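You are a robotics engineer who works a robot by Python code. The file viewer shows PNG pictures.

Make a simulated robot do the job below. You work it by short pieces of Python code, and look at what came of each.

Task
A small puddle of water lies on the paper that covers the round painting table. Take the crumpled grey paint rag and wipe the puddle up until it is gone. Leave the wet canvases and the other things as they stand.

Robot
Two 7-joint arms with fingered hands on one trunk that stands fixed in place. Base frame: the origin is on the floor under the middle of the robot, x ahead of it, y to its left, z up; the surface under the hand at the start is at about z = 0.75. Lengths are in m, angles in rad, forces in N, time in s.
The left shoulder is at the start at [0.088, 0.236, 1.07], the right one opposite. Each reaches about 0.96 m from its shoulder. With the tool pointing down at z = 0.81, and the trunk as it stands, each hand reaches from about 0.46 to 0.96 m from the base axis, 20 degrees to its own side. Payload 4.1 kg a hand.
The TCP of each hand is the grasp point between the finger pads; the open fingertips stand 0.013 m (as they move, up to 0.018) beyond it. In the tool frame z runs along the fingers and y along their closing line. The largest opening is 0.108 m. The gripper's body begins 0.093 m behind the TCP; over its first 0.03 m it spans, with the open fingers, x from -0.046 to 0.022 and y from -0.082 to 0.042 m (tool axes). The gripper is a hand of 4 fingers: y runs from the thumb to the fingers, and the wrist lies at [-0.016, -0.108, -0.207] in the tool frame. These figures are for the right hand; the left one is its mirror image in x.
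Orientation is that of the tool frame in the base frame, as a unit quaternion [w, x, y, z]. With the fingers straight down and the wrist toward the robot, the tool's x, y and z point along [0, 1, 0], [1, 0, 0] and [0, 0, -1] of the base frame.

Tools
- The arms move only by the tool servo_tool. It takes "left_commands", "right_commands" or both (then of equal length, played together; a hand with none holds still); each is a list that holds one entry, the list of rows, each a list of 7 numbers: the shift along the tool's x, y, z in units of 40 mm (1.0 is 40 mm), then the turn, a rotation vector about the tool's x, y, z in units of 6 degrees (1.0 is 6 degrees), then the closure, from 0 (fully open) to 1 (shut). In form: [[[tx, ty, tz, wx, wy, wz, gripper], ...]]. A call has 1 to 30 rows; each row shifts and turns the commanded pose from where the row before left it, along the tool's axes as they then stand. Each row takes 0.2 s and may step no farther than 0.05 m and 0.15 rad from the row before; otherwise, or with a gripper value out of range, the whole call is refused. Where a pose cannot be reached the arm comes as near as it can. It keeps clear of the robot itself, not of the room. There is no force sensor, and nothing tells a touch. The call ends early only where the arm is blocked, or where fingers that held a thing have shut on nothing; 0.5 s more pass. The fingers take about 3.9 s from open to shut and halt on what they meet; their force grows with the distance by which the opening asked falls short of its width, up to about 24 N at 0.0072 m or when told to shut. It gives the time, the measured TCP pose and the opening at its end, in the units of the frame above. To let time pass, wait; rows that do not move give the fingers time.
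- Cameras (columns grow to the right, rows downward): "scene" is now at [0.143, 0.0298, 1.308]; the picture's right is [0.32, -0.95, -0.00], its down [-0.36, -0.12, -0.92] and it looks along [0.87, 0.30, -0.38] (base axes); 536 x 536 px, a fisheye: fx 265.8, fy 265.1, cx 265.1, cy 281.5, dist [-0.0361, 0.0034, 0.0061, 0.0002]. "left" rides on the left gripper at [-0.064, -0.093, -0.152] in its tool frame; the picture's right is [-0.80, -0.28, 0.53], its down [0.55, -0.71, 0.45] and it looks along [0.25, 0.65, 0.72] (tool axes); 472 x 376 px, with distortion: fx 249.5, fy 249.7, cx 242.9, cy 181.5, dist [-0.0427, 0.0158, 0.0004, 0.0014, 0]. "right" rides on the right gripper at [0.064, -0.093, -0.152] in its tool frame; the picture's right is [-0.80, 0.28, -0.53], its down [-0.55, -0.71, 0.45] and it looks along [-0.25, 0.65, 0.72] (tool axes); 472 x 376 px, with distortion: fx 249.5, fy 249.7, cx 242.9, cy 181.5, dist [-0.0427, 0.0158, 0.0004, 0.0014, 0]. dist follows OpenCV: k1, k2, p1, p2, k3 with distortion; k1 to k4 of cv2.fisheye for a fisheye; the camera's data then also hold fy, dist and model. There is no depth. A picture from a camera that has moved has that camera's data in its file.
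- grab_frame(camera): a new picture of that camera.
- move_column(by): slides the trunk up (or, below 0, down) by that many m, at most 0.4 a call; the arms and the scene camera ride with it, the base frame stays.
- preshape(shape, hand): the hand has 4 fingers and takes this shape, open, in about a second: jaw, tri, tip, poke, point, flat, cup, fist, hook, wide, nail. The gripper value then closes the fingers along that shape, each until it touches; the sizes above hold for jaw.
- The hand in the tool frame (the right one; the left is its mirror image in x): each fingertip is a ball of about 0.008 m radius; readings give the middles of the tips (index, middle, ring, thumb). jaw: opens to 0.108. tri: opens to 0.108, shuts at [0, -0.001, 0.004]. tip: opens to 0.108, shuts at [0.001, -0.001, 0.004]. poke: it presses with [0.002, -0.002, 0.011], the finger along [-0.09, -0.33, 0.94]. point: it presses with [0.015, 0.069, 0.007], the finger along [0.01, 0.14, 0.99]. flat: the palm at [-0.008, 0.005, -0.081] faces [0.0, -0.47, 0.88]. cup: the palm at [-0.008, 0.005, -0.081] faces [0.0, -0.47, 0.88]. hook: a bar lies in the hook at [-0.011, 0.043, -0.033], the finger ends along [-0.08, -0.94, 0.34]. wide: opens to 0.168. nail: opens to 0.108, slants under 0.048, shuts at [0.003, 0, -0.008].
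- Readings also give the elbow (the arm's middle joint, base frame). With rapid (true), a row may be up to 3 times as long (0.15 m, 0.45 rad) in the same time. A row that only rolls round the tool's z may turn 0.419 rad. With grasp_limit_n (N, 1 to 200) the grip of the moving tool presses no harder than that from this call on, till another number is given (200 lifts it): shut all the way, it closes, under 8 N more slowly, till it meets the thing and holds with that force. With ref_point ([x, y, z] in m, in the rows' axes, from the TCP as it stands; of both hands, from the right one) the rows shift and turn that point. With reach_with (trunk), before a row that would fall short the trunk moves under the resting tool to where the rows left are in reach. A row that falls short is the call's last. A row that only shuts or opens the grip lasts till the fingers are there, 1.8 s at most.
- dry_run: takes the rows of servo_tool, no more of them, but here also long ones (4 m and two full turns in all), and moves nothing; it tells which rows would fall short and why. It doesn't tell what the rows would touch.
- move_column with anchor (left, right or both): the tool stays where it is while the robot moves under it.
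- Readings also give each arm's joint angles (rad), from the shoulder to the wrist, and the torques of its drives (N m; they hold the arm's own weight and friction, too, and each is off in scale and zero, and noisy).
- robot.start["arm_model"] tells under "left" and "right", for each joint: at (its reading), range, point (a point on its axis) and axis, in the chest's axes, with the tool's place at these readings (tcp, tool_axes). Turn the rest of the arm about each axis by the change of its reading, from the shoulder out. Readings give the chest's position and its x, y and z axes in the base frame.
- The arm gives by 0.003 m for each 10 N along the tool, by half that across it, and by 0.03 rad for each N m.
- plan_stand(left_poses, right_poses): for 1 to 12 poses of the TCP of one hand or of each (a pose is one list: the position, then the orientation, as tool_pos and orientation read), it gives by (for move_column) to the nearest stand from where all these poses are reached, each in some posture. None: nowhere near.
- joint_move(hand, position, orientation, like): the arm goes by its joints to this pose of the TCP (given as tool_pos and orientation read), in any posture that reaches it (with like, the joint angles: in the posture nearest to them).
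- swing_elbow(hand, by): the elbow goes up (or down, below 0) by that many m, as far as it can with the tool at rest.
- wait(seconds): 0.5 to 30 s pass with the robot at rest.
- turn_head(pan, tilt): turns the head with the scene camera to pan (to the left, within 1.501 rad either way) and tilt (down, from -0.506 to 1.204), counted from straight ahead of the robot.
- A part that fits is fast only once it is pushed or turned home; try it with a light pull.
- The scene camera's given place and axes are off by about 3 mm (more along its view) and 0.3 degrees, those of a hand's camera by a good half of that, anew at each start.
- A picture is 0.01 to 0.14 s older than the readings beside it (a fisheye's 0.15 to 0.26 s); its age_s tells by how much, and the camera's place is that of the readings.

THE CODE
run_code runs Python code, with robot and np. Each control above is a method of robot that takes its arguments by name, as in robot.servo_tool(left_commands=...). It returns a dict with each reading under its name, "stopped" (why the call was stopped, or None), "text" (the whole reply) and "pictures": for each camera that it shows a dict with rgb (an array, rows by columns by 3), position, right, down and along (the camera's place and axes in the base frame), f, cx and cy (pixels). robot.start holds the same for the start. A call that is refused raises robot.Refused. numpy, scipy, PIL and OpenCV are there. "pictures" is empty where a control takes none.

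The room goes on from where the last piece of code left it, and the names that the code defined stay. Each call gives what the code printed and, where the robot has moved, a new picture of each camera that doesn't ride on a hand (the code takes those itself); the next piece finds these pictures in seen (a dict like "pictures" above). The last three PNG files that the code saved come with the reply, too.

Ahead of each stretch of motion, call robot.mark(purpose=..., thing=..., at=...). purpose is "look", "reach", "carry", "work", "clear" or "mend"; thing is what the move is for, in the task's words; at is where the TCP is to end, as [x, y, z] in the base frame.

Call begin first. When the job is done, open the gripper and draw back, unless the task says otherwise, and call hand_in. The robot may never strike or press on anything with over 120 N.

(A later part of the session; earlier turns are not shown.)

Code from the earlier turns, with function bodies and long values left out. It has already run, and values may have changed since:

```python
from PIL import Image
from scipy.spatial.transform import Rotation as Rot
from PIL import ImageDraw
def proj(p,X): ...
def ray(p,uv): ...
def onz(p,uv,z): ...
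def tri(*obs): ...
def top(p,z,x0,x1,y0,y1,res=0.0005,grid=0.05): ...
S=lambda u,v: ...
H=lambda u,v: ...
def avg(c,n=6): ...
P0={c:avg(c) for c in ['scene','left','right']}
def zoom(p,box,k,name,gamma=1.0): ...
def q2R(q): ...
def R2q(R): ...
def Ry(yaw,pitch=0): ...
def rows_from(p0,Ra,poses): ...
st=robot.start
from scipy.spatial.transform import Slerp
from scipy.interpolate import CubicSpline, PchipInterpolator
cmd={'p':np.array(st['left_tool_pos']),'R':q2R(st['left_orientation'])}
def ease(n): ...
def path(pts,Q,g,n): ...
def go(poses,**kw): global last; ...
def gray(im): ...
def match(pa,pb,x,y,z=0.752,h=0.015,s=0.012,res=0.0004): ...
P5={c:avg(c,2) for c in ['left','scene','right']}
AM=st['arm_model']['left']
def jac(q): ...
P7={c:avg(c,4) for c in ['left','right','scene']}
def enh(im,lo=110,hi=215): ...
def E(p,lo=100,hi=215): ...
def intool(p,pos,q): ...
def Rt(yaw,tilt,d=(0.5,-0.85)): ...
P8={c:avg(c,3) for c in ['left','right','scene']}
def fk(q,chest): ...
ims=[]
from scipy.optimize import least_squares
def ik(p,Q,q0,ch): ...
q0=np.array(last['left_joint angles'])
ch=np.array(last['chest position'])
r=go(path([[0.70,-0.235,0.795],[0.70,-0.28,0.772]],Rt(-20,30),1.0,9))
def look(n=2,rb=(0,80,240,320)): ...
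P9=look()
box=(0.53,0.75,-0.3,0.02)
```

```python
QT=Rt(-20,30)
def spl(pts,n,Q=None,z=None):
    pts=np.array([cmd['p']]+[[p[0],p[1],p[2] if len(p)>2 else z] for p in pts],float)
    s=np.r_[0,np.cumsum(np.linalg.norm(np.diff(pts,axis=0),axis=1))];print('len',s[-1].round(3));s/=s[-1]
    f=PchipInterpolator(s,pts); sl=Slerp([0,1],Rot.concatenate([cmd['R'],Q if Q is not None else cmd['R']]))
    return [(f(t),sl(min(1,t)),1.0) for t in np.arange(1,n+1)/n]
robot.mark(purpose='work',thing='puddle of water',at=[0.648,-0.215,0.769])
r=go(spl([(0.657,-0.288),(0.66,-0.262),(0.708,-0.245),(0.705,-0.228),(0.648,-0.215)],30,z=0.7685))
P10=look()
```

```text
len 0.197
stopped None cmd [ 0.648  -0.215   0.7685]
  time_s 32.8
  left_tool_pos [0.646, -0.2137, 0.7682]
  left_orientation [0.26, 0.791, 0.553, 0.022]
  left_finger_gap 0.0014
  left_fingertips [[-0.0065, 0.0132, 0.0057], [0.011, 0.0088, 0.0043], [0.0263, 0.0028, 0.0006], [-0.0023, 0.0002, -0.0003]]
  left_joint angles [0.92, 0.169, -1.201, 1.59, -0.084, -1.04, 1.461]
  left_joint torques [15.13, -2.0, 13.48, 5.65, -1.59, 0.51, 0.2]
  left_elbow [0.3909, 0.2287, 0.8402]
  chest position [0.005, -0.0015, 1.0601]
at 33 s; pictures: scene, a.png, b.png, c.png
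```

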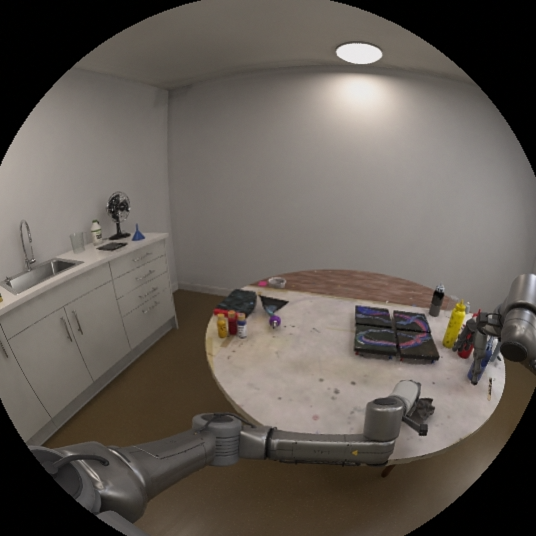

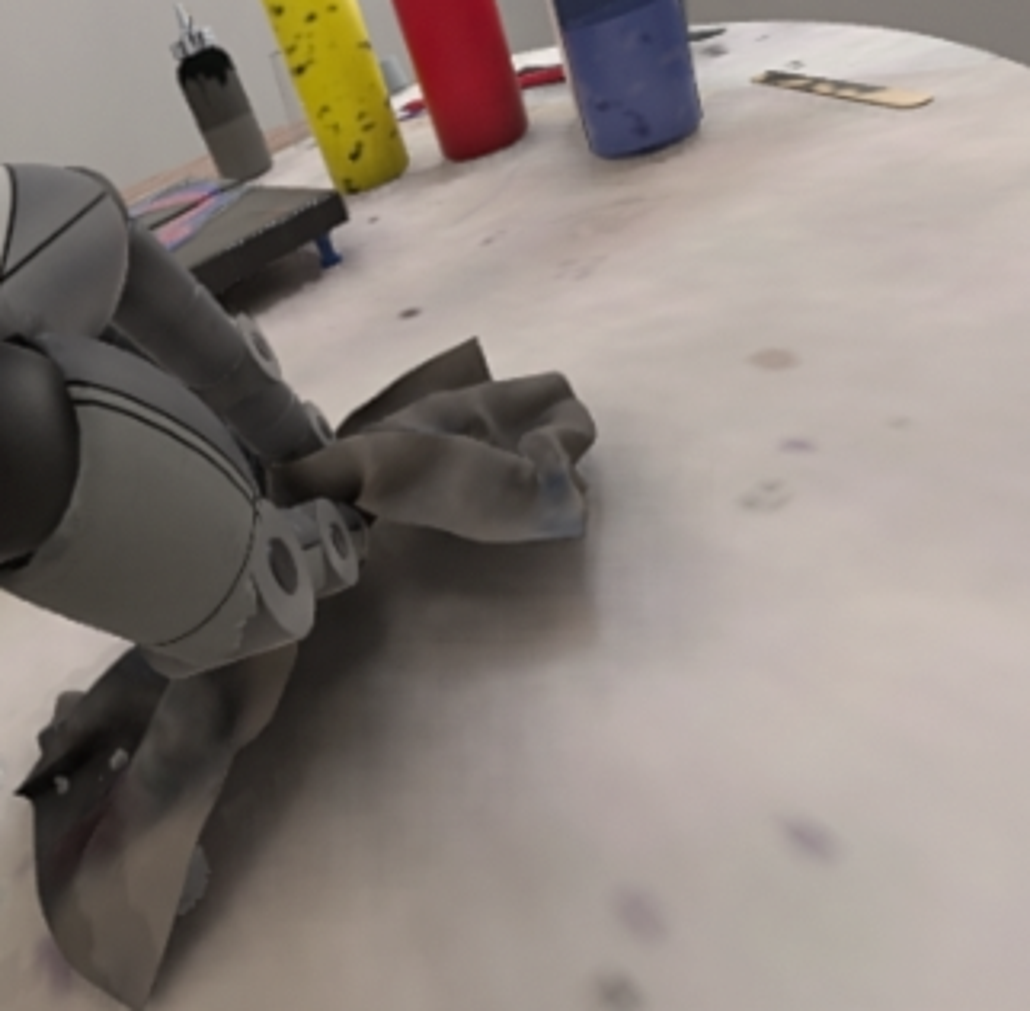

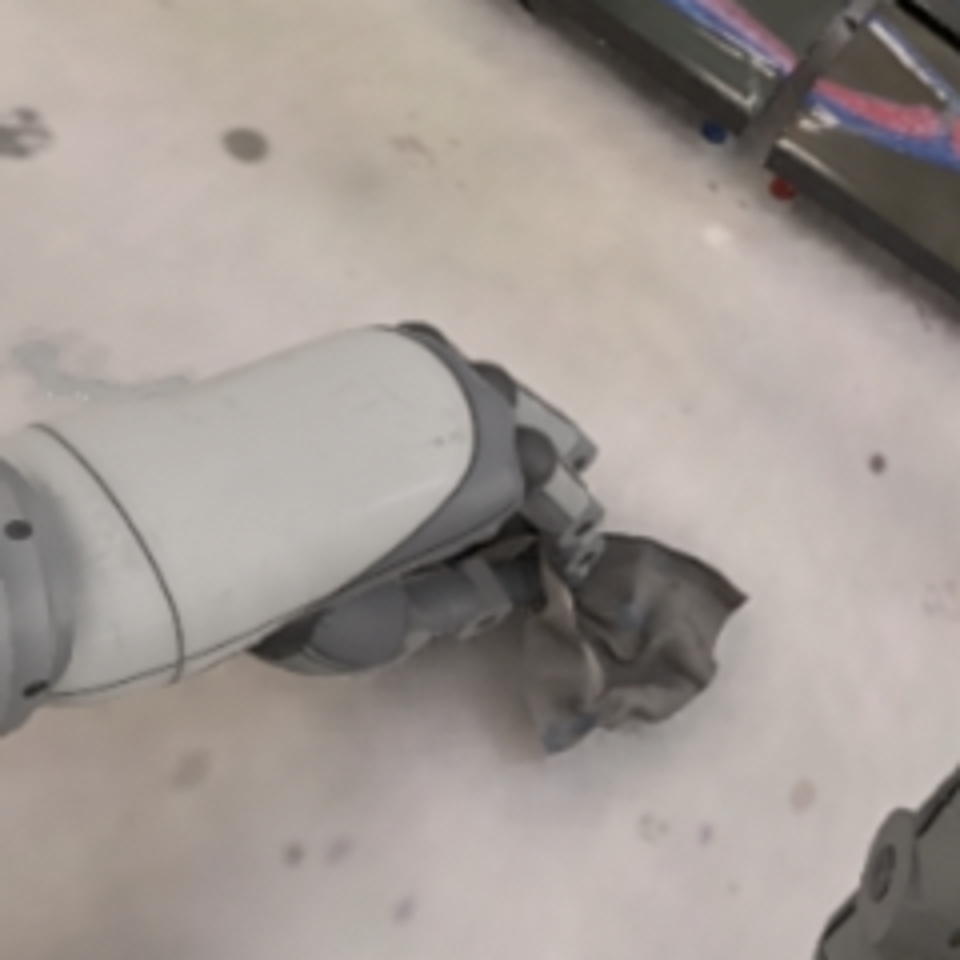

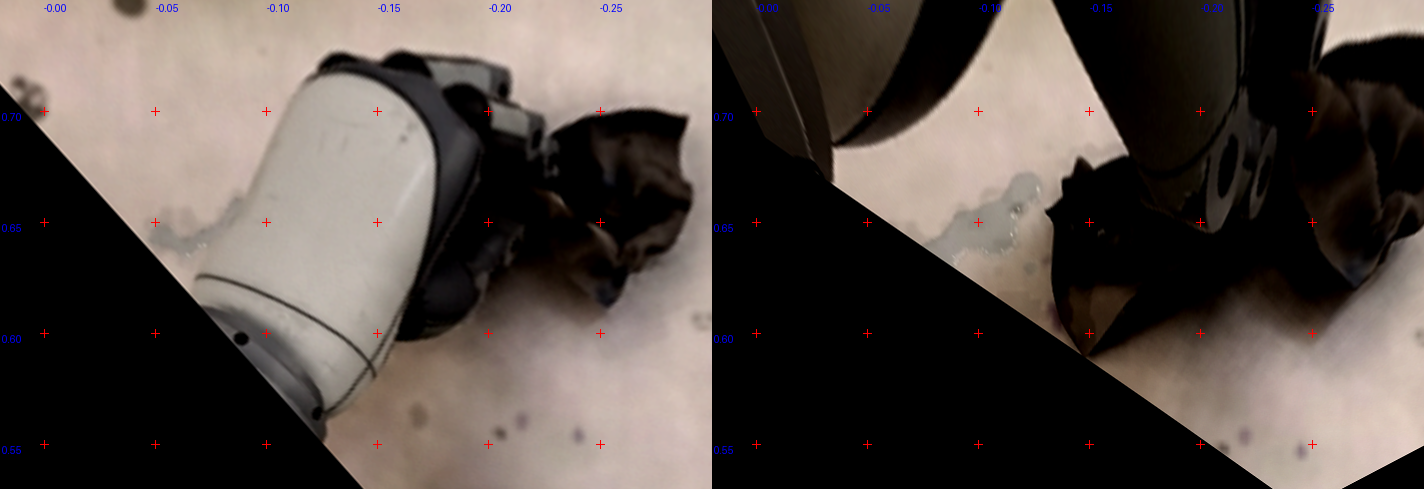

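```python
robot.mark(purpose='work',thing='puddle of water',at=[0.665,-0.105,0.769])
r=go(spl([(0.618,-0.218),(0.65,-0.212),(0.705,-0.192),(0.66,-0.178)],30,z=0.7685))
assert r['stopped'] is None and r['left_elbow'][2]>0.8
r=go(spl([(0.625,-0.168),(0.685,-0.148),(0.638,-0.125),(0.665,-0.105)],30,z=0.7685))
P11=look()
```

```text
len 0.168
stopped None cmd [ 0.66   -0.178   0.7685]
  time_s 39.3
  left_tool_pos [0.6581, -0.1788, 0.7686]
  left_orientation [0.258, 0.791, 0.554, 0.022]
  left_finger_gap 0.0014
  left_fingertips [[-0.0065, 0.0132, 0.0057], [0.011, 0.0088, 0.0043], [0.0263, 0.0028, 0.0006], [-0.0023, 0.0002, -0.0003]]
  left_joint angles [0.901, 0.251, -1.183, 1.642, -0.061, -1.009, 1.44]
  left_joint torques [15.09, -1.41, 13.73, 5.17, -1.64, 0.45, 0.27]
  left_elbow [0.395, 0.2592, 0.8375]
  chest position [0.0042, -0.0009, 1.0608]
len 0.186
stopped None cmd [ 0.665  -0.105   0.7685]
  time_s 45.8
  left_tool_pos [0.6638, -0.1071, 0.7686]
  left_orientation [0.26, 0.791, 0.553, 0.021]
  left_finger_gap 0.0014
  left_fingertips [[-0.0065, 0.0132, 0.0057], [0.011, 0.0088, 0.0043], [0.0263, 0.0028, 0.0006], [-0.0023, 0.0002, -0.0003]]
  left_joint angles [0.853, 0.422, -1.161, 1.775, -0.024, -0.965, 1.421]
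  left_joint torques [13.81, 1.84, 14.05, 5.77, -1.76, 0.34, 0.21]
  left_elbow [0.3847, 0.3253, 0.8412]
  chest position [0.0043, -0.0006, 1.0607]
at 46 s; pictures: scene, a.png, b.png, c.png
```

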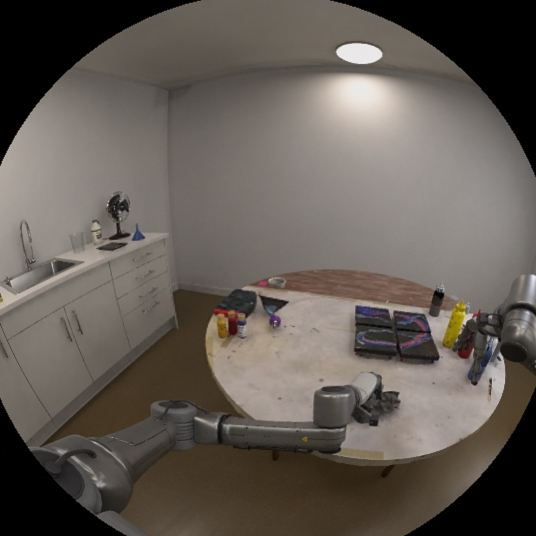

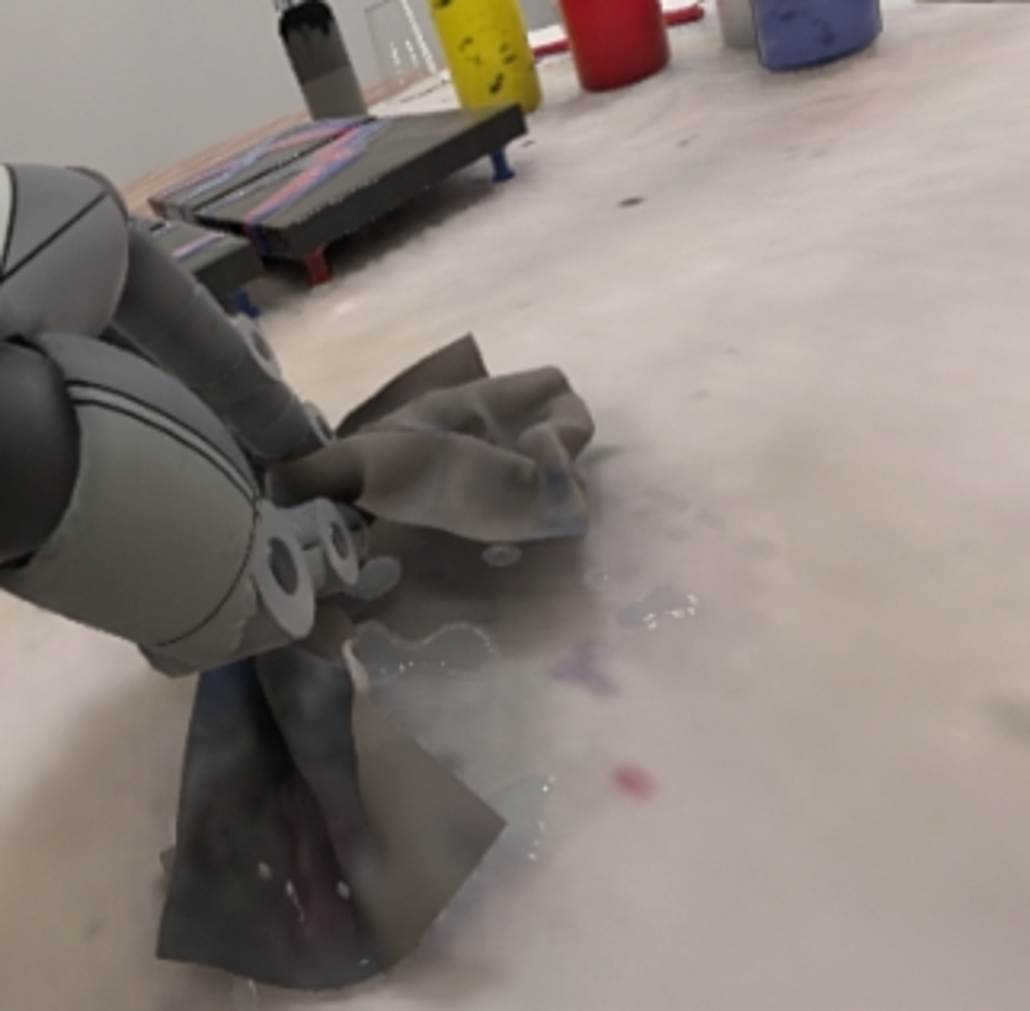

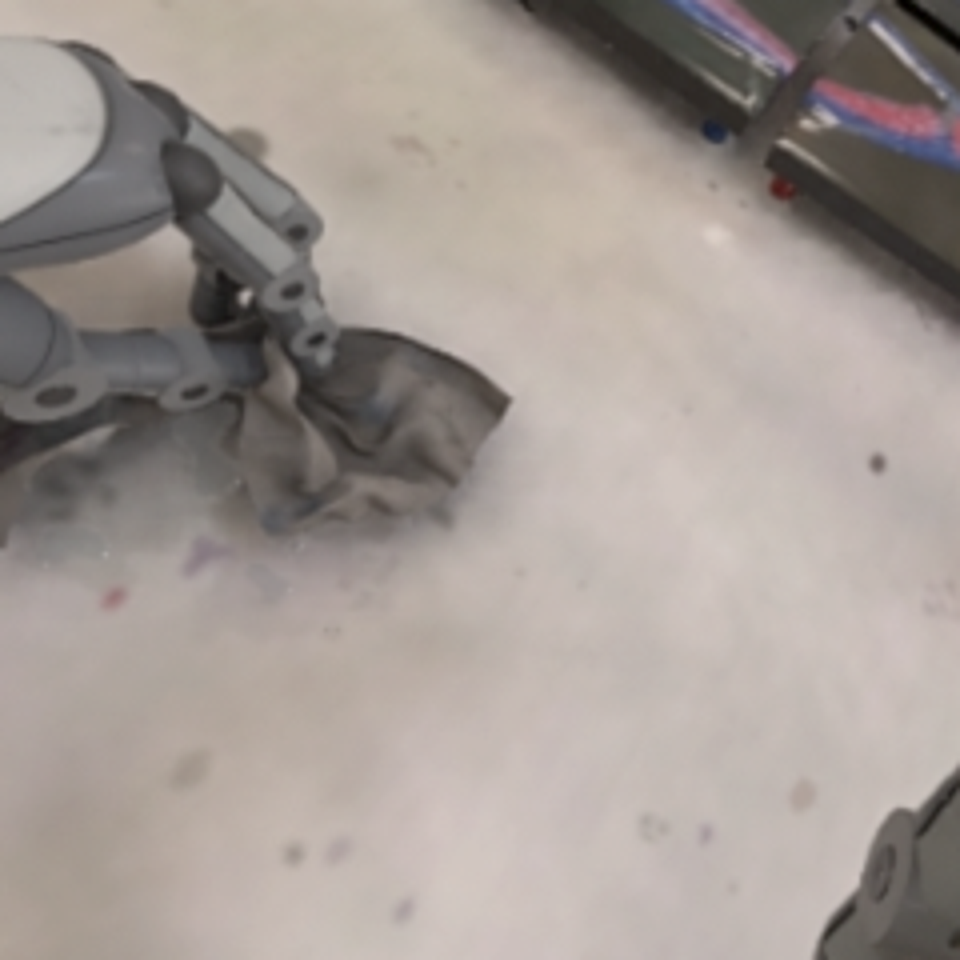

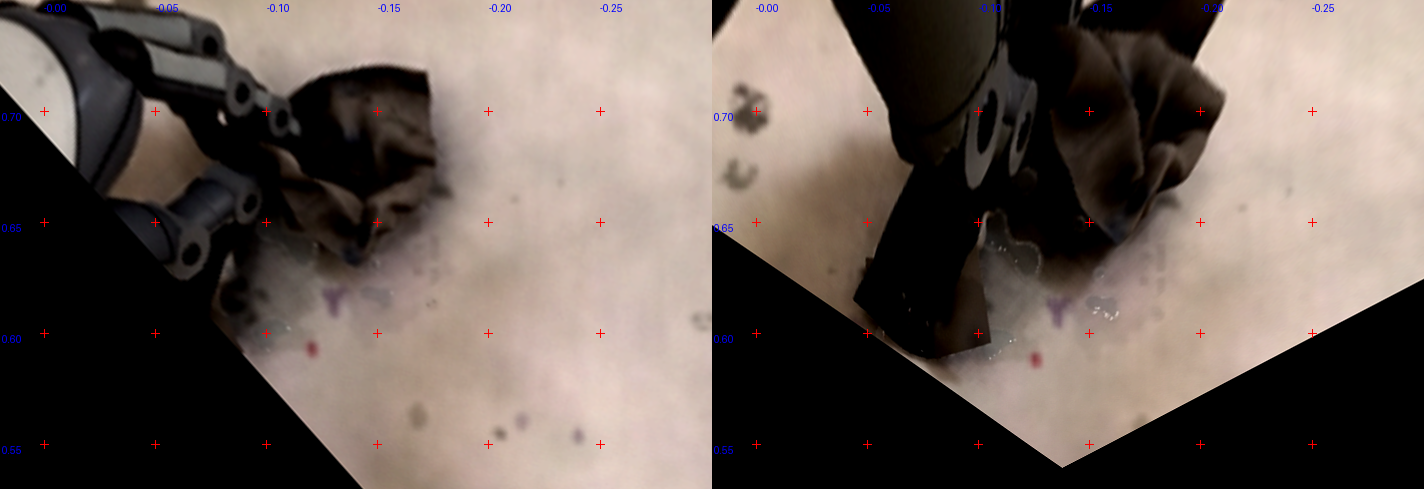

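```python
r=robot.wait(seconds=5)
P12={c:avg(c,4) for c in ['left','right','scene']}
def crop(p,b,k,g=0.8): return np.array(Image.fromarray((255*(p['rgb']/255.)**g).astype(np.uint8)).crop(b).resize((int((b[2]-b[0])*k),int((b[3]-b[1])*k)),Image.BICUBIC))
Image.fromarray(np.hstack([crop(p['left'],(180,150,400,376),4) for p in (P11,P12)])).save('a.png')
Image.fromarray(np.vstack([np.hstack([crop(p['left'],(150,130,350,376),2.3) for p in ps]) for ps in [(P5,P7,P8),(P9,P10,P12)]])).save('b.png')
```

```text
at 51 s; pictures: scene, a.png, b.png
```

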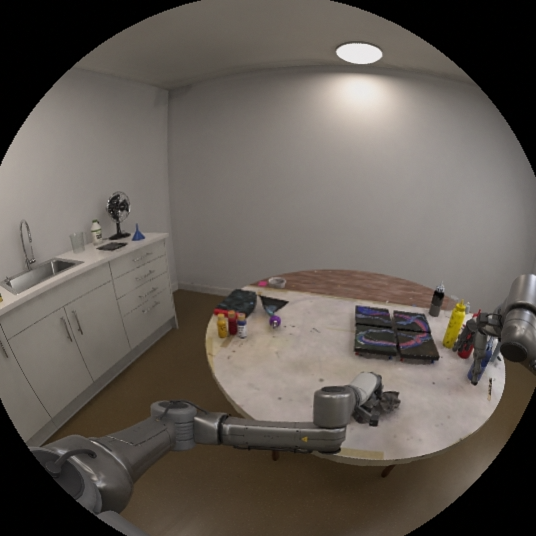

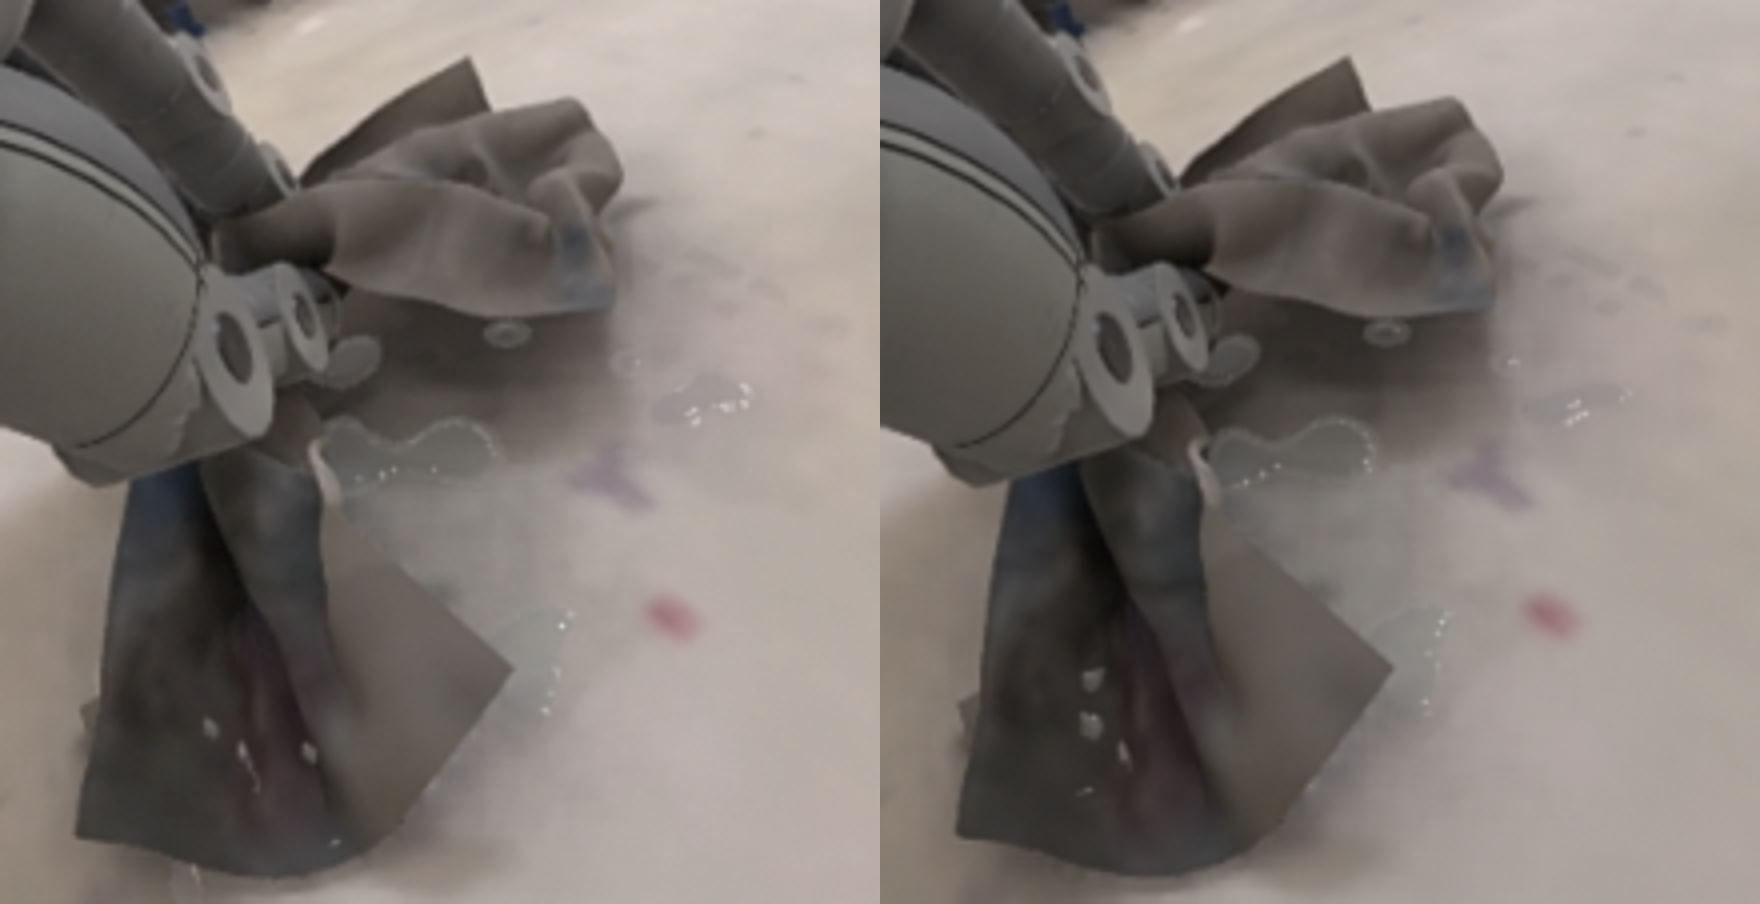

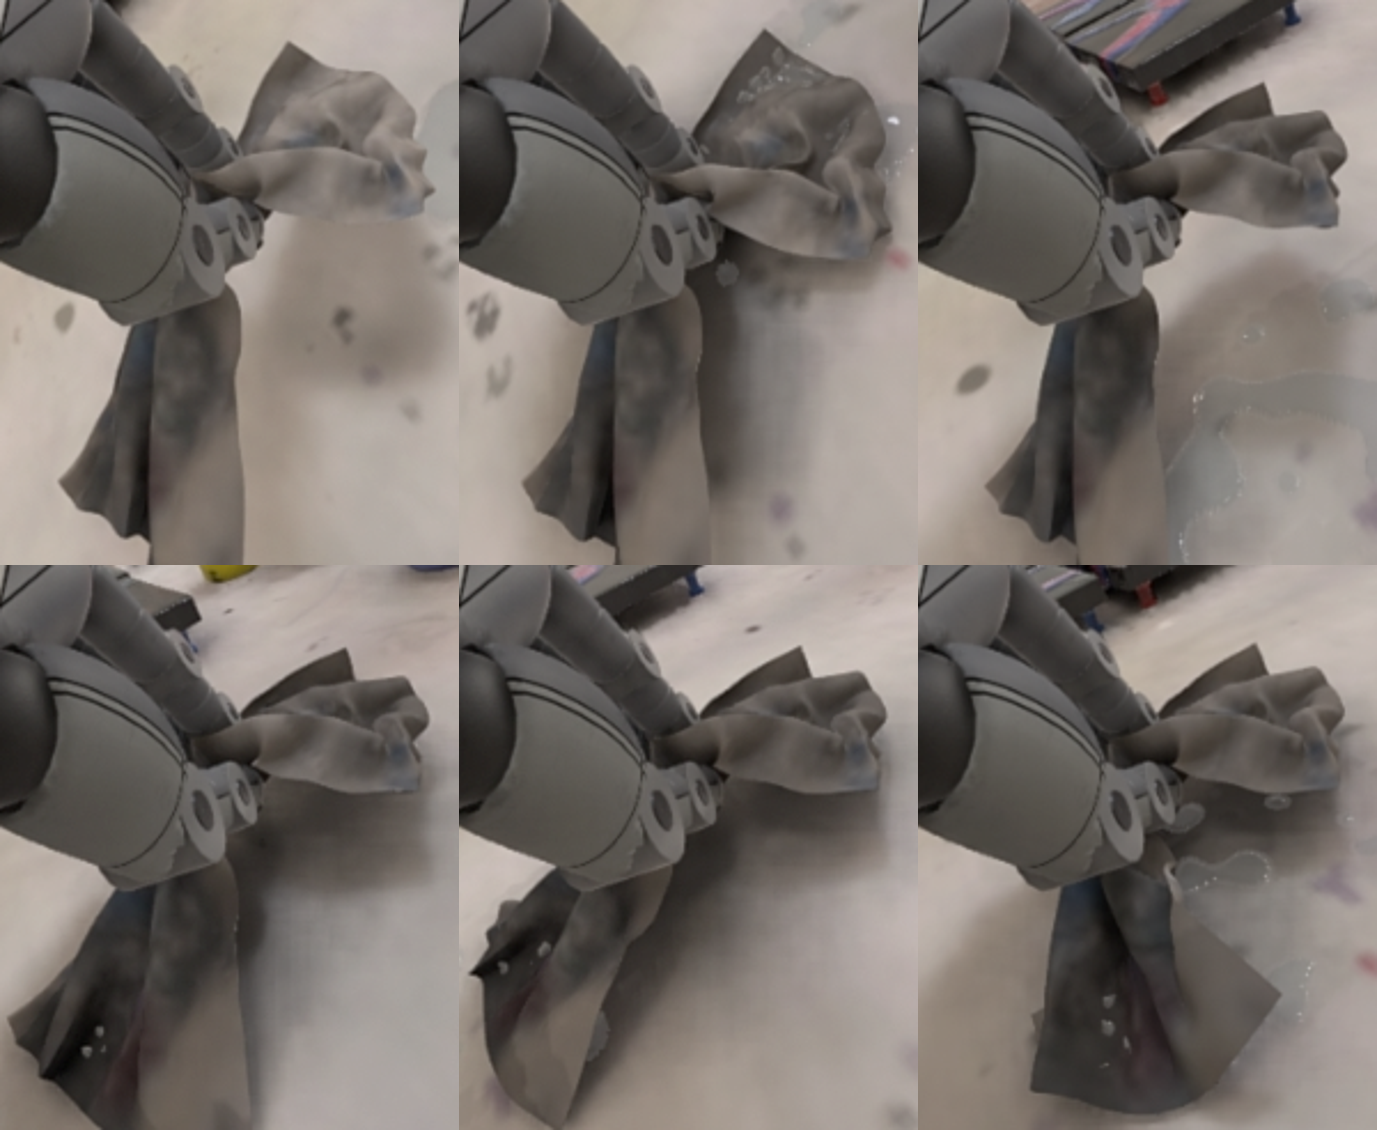

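```python
robot.mark(purpose='work',thing='puddle of water',at=[0.63,0.025,0.795])
r=go(path([[0.662,-0.09,0.80],[0.645,-0.02,0.812],[0.63,0.025,0.795]],Ry(-20),1.0,10))
box=(0.53,0.75,-0.25,0.05)
P13=look()
```

```text
stopped None cmd [0.63  0.025 0.795]
  time_s 53.4
  left_tool_pos [0.6281, 0.0249, 0.7952]
  left_orientation [0.001, 0.82, 0.573, 0.002]
  left_finger_gap 0.0012
  left_fingertips [[-0.0056, 0.014, 0.0064], [0.011, 0.0088, 0.0043], [0.0263, 0.0028, 0.0006], [-0.0023, 0.0002, -0.0003]]
  left_joint angles [1.086, 0.693, -1.161, 2.035, 0.668, -1.374, 1.182]
  left_joint torques [15.33, 4.35, 15.7, 2.8, -1.78, 0.28, 0.32]
  left_elbow [0.4179, 0.3964, 0.9545]
  chest position [0.0046, -0.0011, 1.059]
at 54 s; pictures: scene, a.png, b.png, c.png
```

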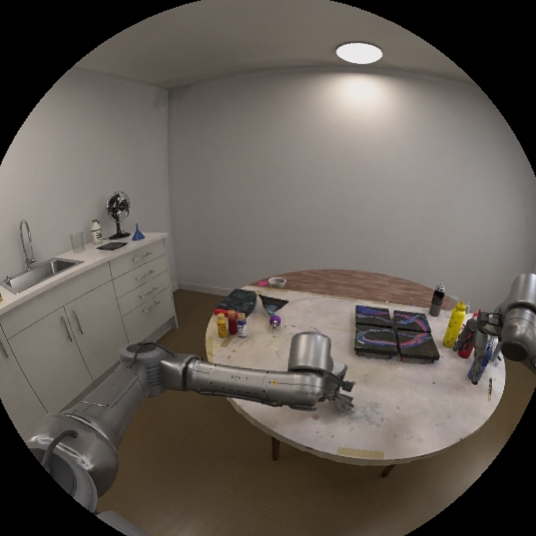

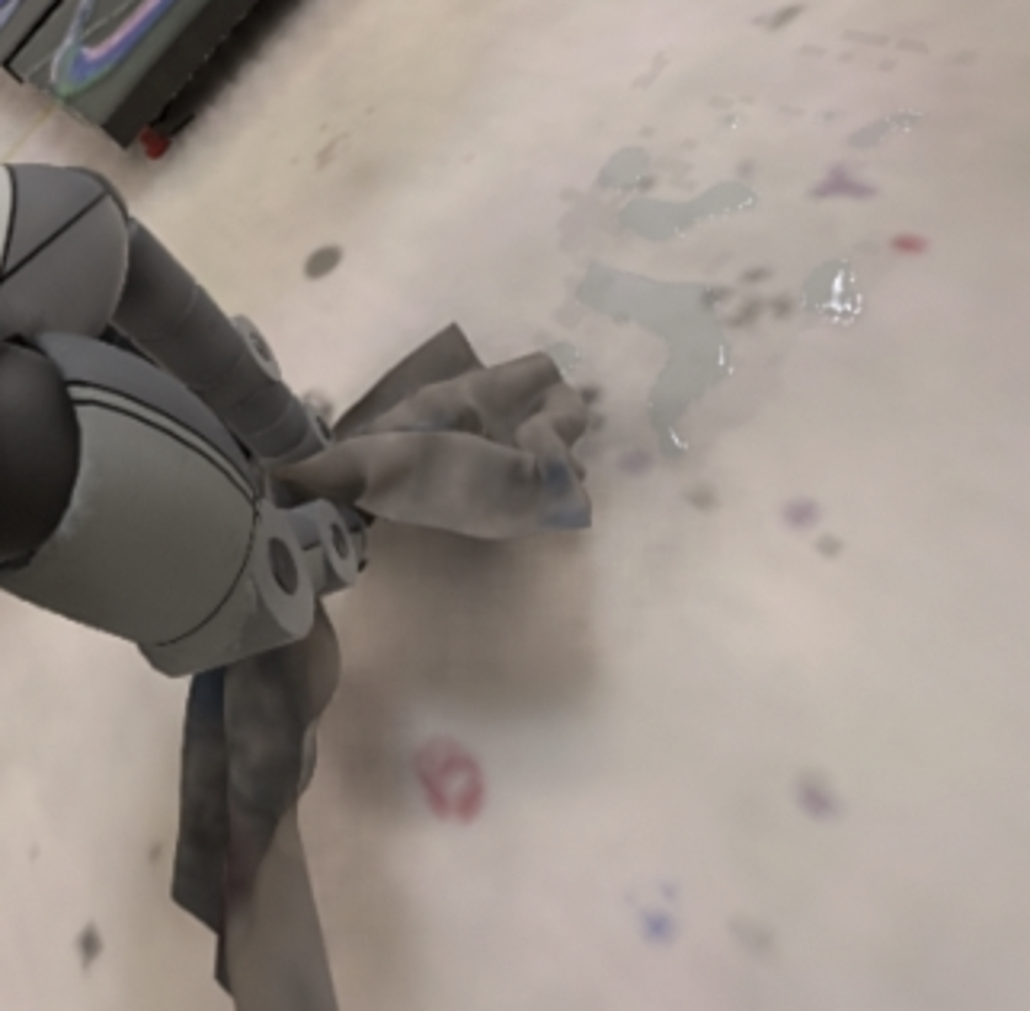

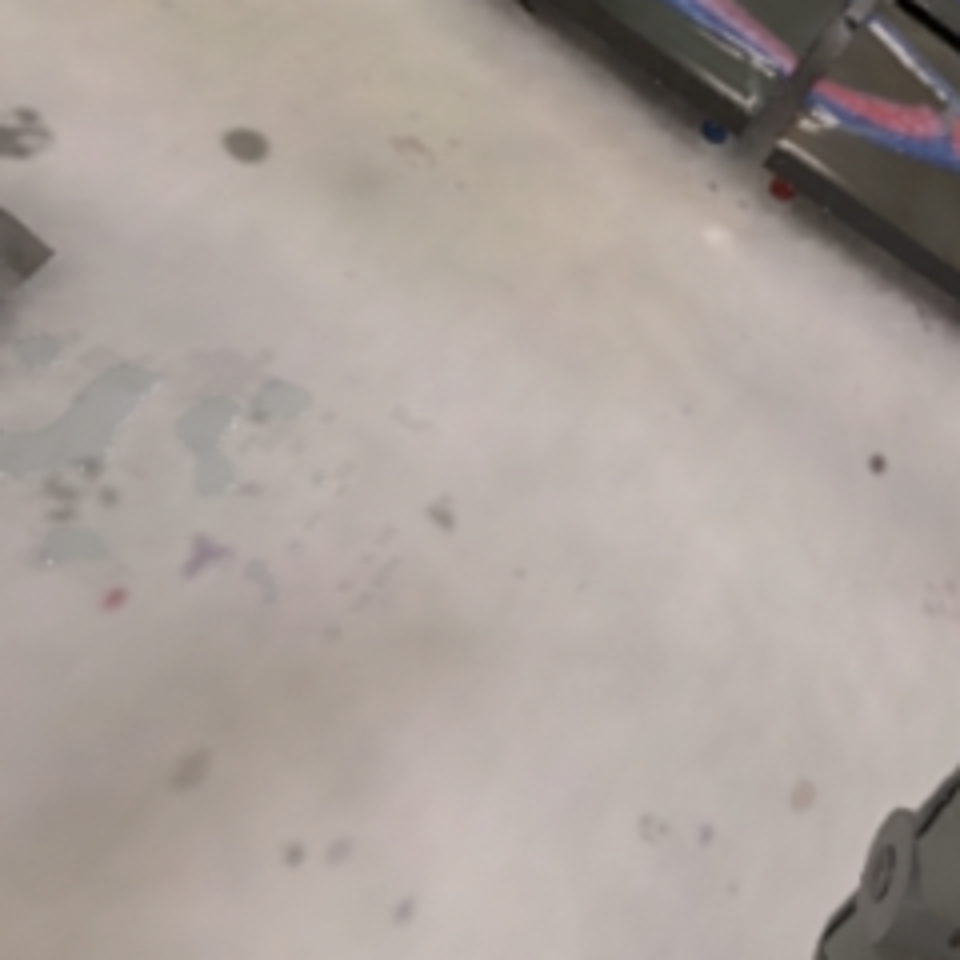

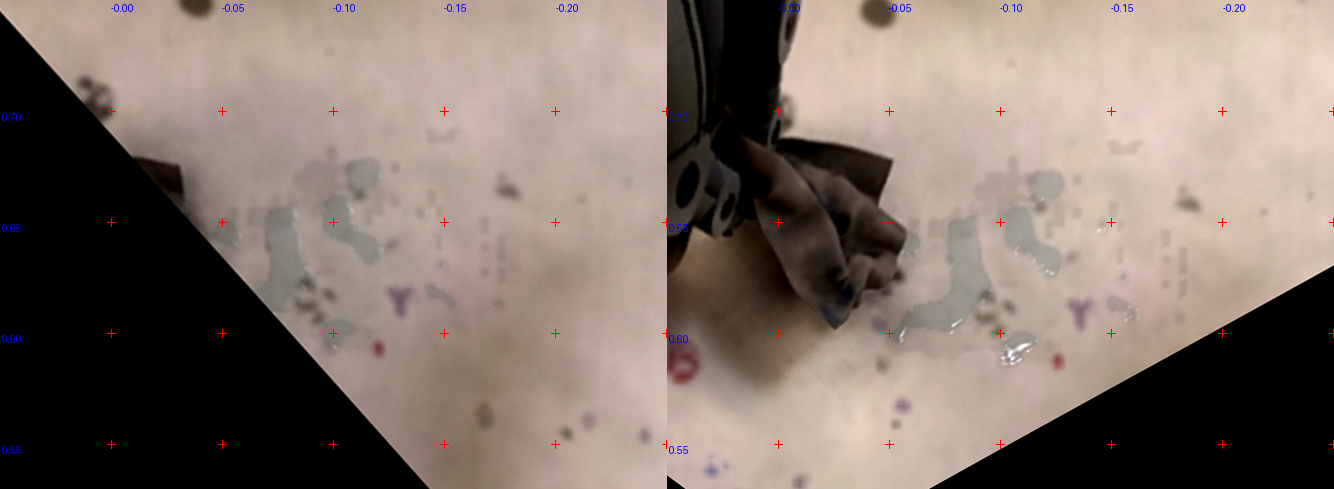

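```python
robot.mark(purpose='work',thing='puddle of water',at=[0.645,-0.075,0.765])
ps=path([[0.632,0.0,0.765]],Ry(-20),1.0,4)
keep=dict(cmd);cmd['p']=ps[-1][0]
ps+=spl([(0.605,-0.015),(0.635,-0.033),(0.615,-0.045)],26,z=0.765);cmd.update(keep)
r=go(ps)
assert r['stopped'] is None
r=go(spl([(0.598,-0.058),(0.622,-0.068),(0.648,-0.075)],30,z=0.765))
P14=look()
```

```text
len 0.089
stopped None cmd [ 0.615 -0.045  0.765]
  time_s 60.2
  left_tool_pos [0.6141, -0.0468, 0.7653]
  left_orientation [0.001, 0.82, 0.573, 0.002]
  left_finger_gap 0.0012
  left_fingertips [[-0.0056, 0.014, 0.0064], [0.011, 0.0088, 0.0043], [0.0263, 0.0028, 0.0006], [-0.0023, 0.0002, -0.0003]]
  left_joint angles [1.087, 0.513, -1.227, 1.941, 0.569, -1.415, 1.251]
  left_joint torques [16.3, 2.63, 15.93, 3.11, -1.82, 0.37, 0.23]
  left_elbow [0.4333, 0.3335, 0.9284]
  chest position [0.0041, -0.0008, 1.061]
len 0.074
stopped None cmd [ 0.648 -0.075  0.765]
  time_s 66.7
  left_tool_pos [0.6463, -0.0768, 0.7658]
  left_orientation [0.001, 0.82, 0.573, 0.002]
  left_finger_gap 0.0012
  left_fingertips [[-0.0056, 0.014, 0.0064], [0.011, 0.0088, 0.0043], [0.0263, 0.0028, 0.0006], [-0.0023, 0.0002, -0.0003]]
  left_joint angles [1.141, 0.435, -1.225, 1.782, 0.604, -1.36, 1.211]
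  left_joint torques [16.12, 3.14, 15.18, 3.61, -1.91, 0.25, 0.4]
  left_elbow [0.4448, 0.3005, 0.9359]
  chest position [0.0045, -0.0026, 1.0592]
at 67 s; pictures: scene, a.png, b.png, c.png
```

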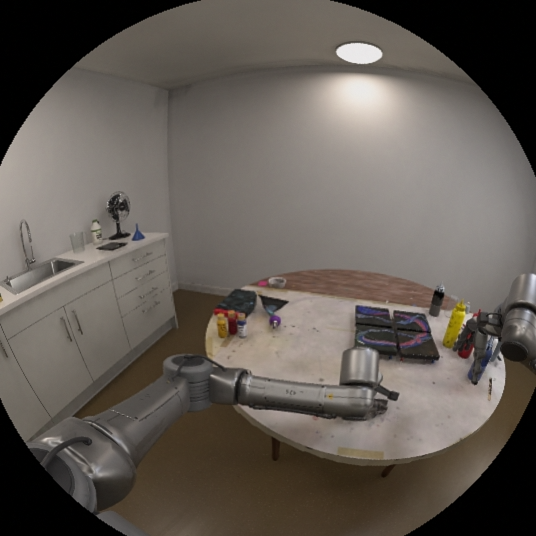

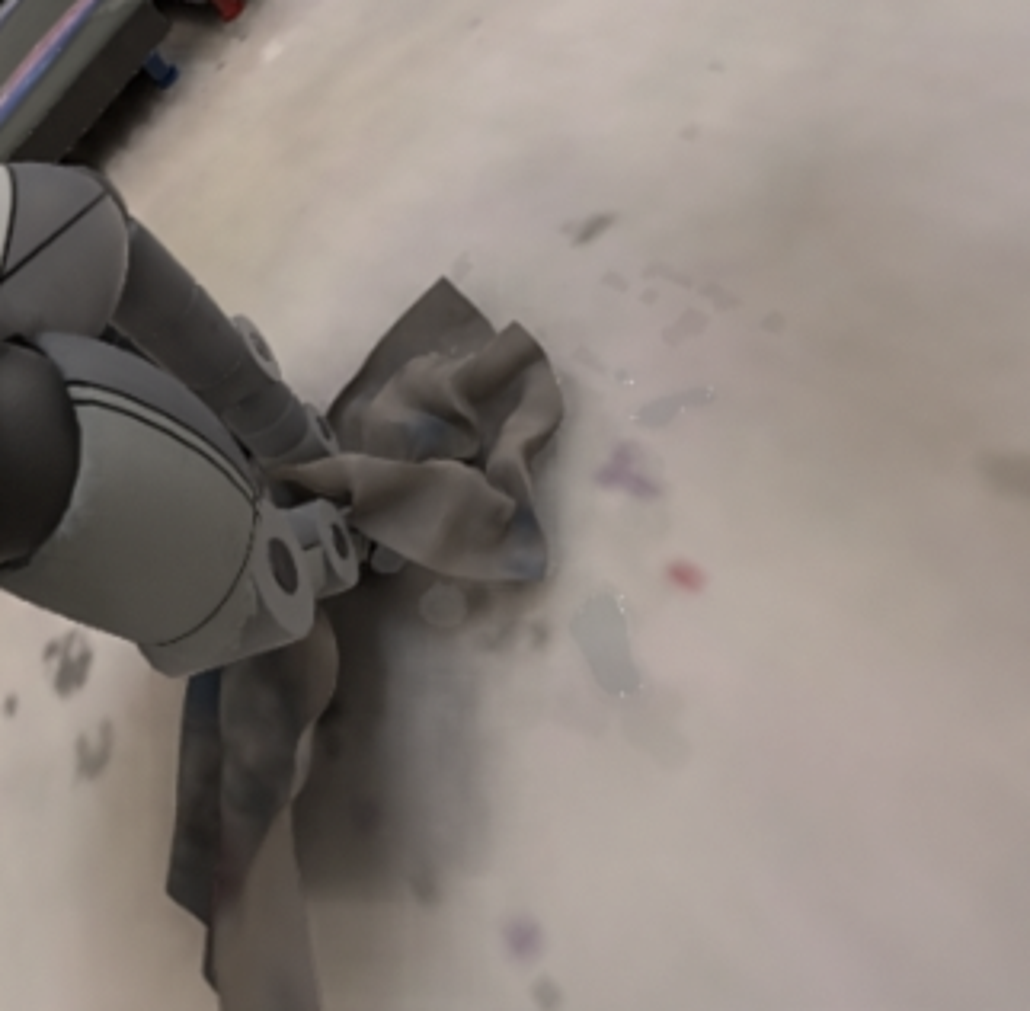

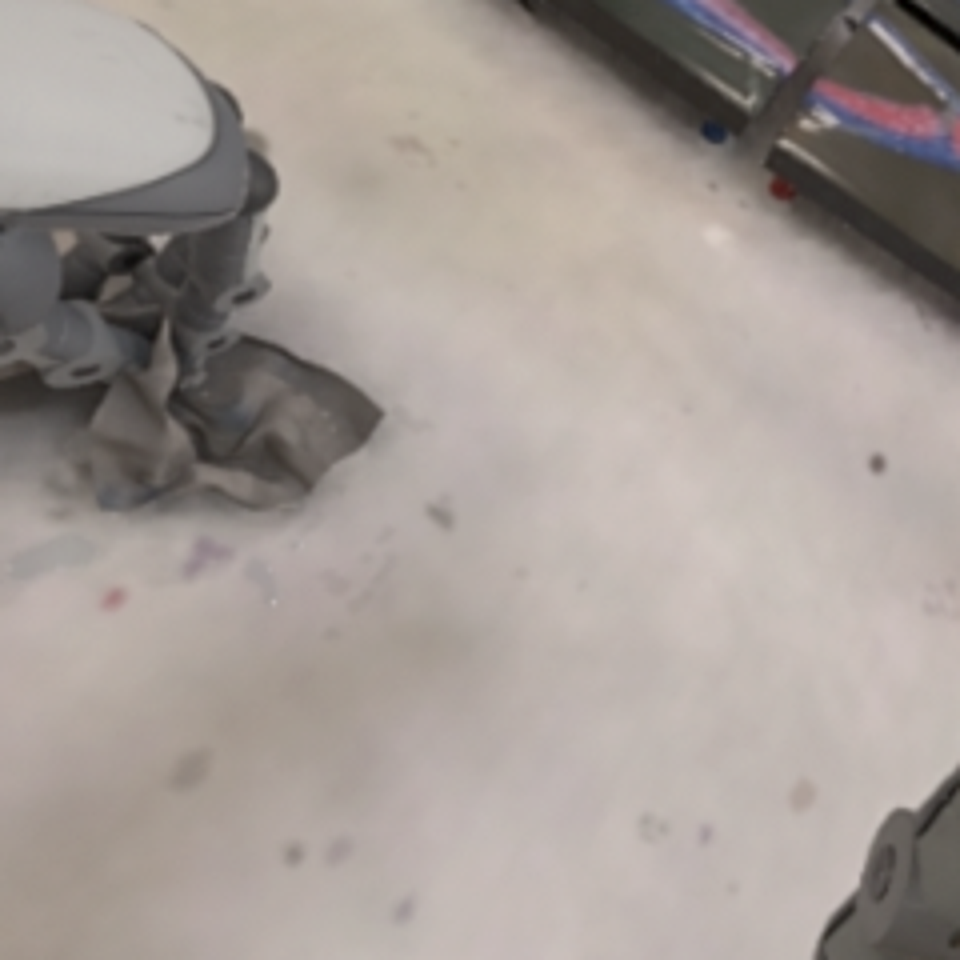

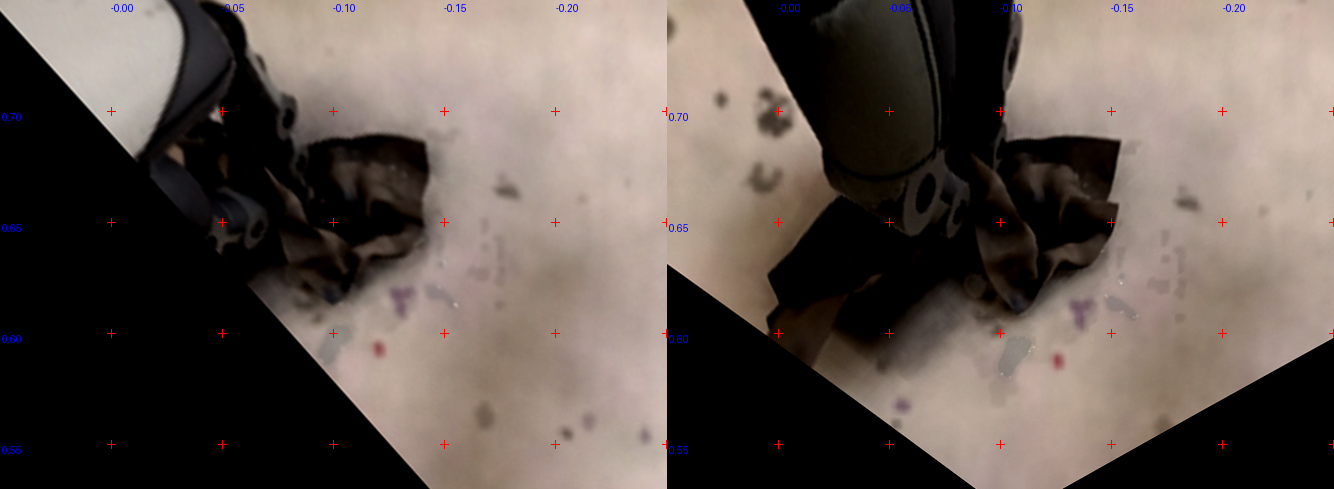

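```python
robot.mark(purpose='work',thing='puddle of water',at=[0.625,0.0,0.765])
ps=spl([(0.655,-0.105),(0.625,-0.13),(0.598,-0.11),(0.572,-0.06),(0.60,-0.045),(0.628,-0.033),(0.625,0.0)],60,z=0.765)
r=go(ps[:30]); assert r['stopped'] is None
r=go(ps[30:])
P15=look()
```

```text
len 0.255
stopped None cmd [ 0.583  -0.0884  0.765 ]
  time_s 73.4
  left_tool_pos [0.5804, -0.0883, 0.7662]
  left_orientation [0.002, 0.819, 0.574, 0.001]
  left_finger_gap 0.0012
  left_fingertips [[-0.0056, 0.014, 0.0064], [0.011, 0.0088, 0.0043], [0.0263, 0.0028, 0.0006], [-0.0023, 0.0002, -0.0003]]
  left_joint angles [1.096, 0.414, -1.253, 1.953, 0.531, -1.499, 1.323]
  left_joint torques [15.23, 1.34, 15.53, 3.49, -1.76, 0.17, 0.13]
  left_elbow [0.437, 0.2971, 0.9159]
  chest position [0.0035, -0.001, 1.0607]
stopped None cmd [0.625 0.    0.765]
  time_s 80.0
  left_tool_pos [0.6231, -0.0021, 0.7656]
  left_orientation [0.001, 0.82, 0.573, 0.001]
  left_finger_gap 0.0012
  left_fingertips [[-0.0056, 0.014, 0.0064], [0.011, 0.0088, 0.0043], [0.0263, 0.0028, 0.0006], [-0.0023, 0.0002, -0.0003]]
  left_joint angles [1.058, 0.616, -1.204, 1.981, 0.592, -1.365, 1.206]
  left_joint torques [14.56, 4.52, 16.04, 2.88, -1.9, 0.3, 0.3]
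  left_elbow [0.4227, 0.3759, 0.9336]
  chest position [0.0046, -0.0006, 1.0598]
at 80 s; pictures: scene, a.png, b.png, c.png
```

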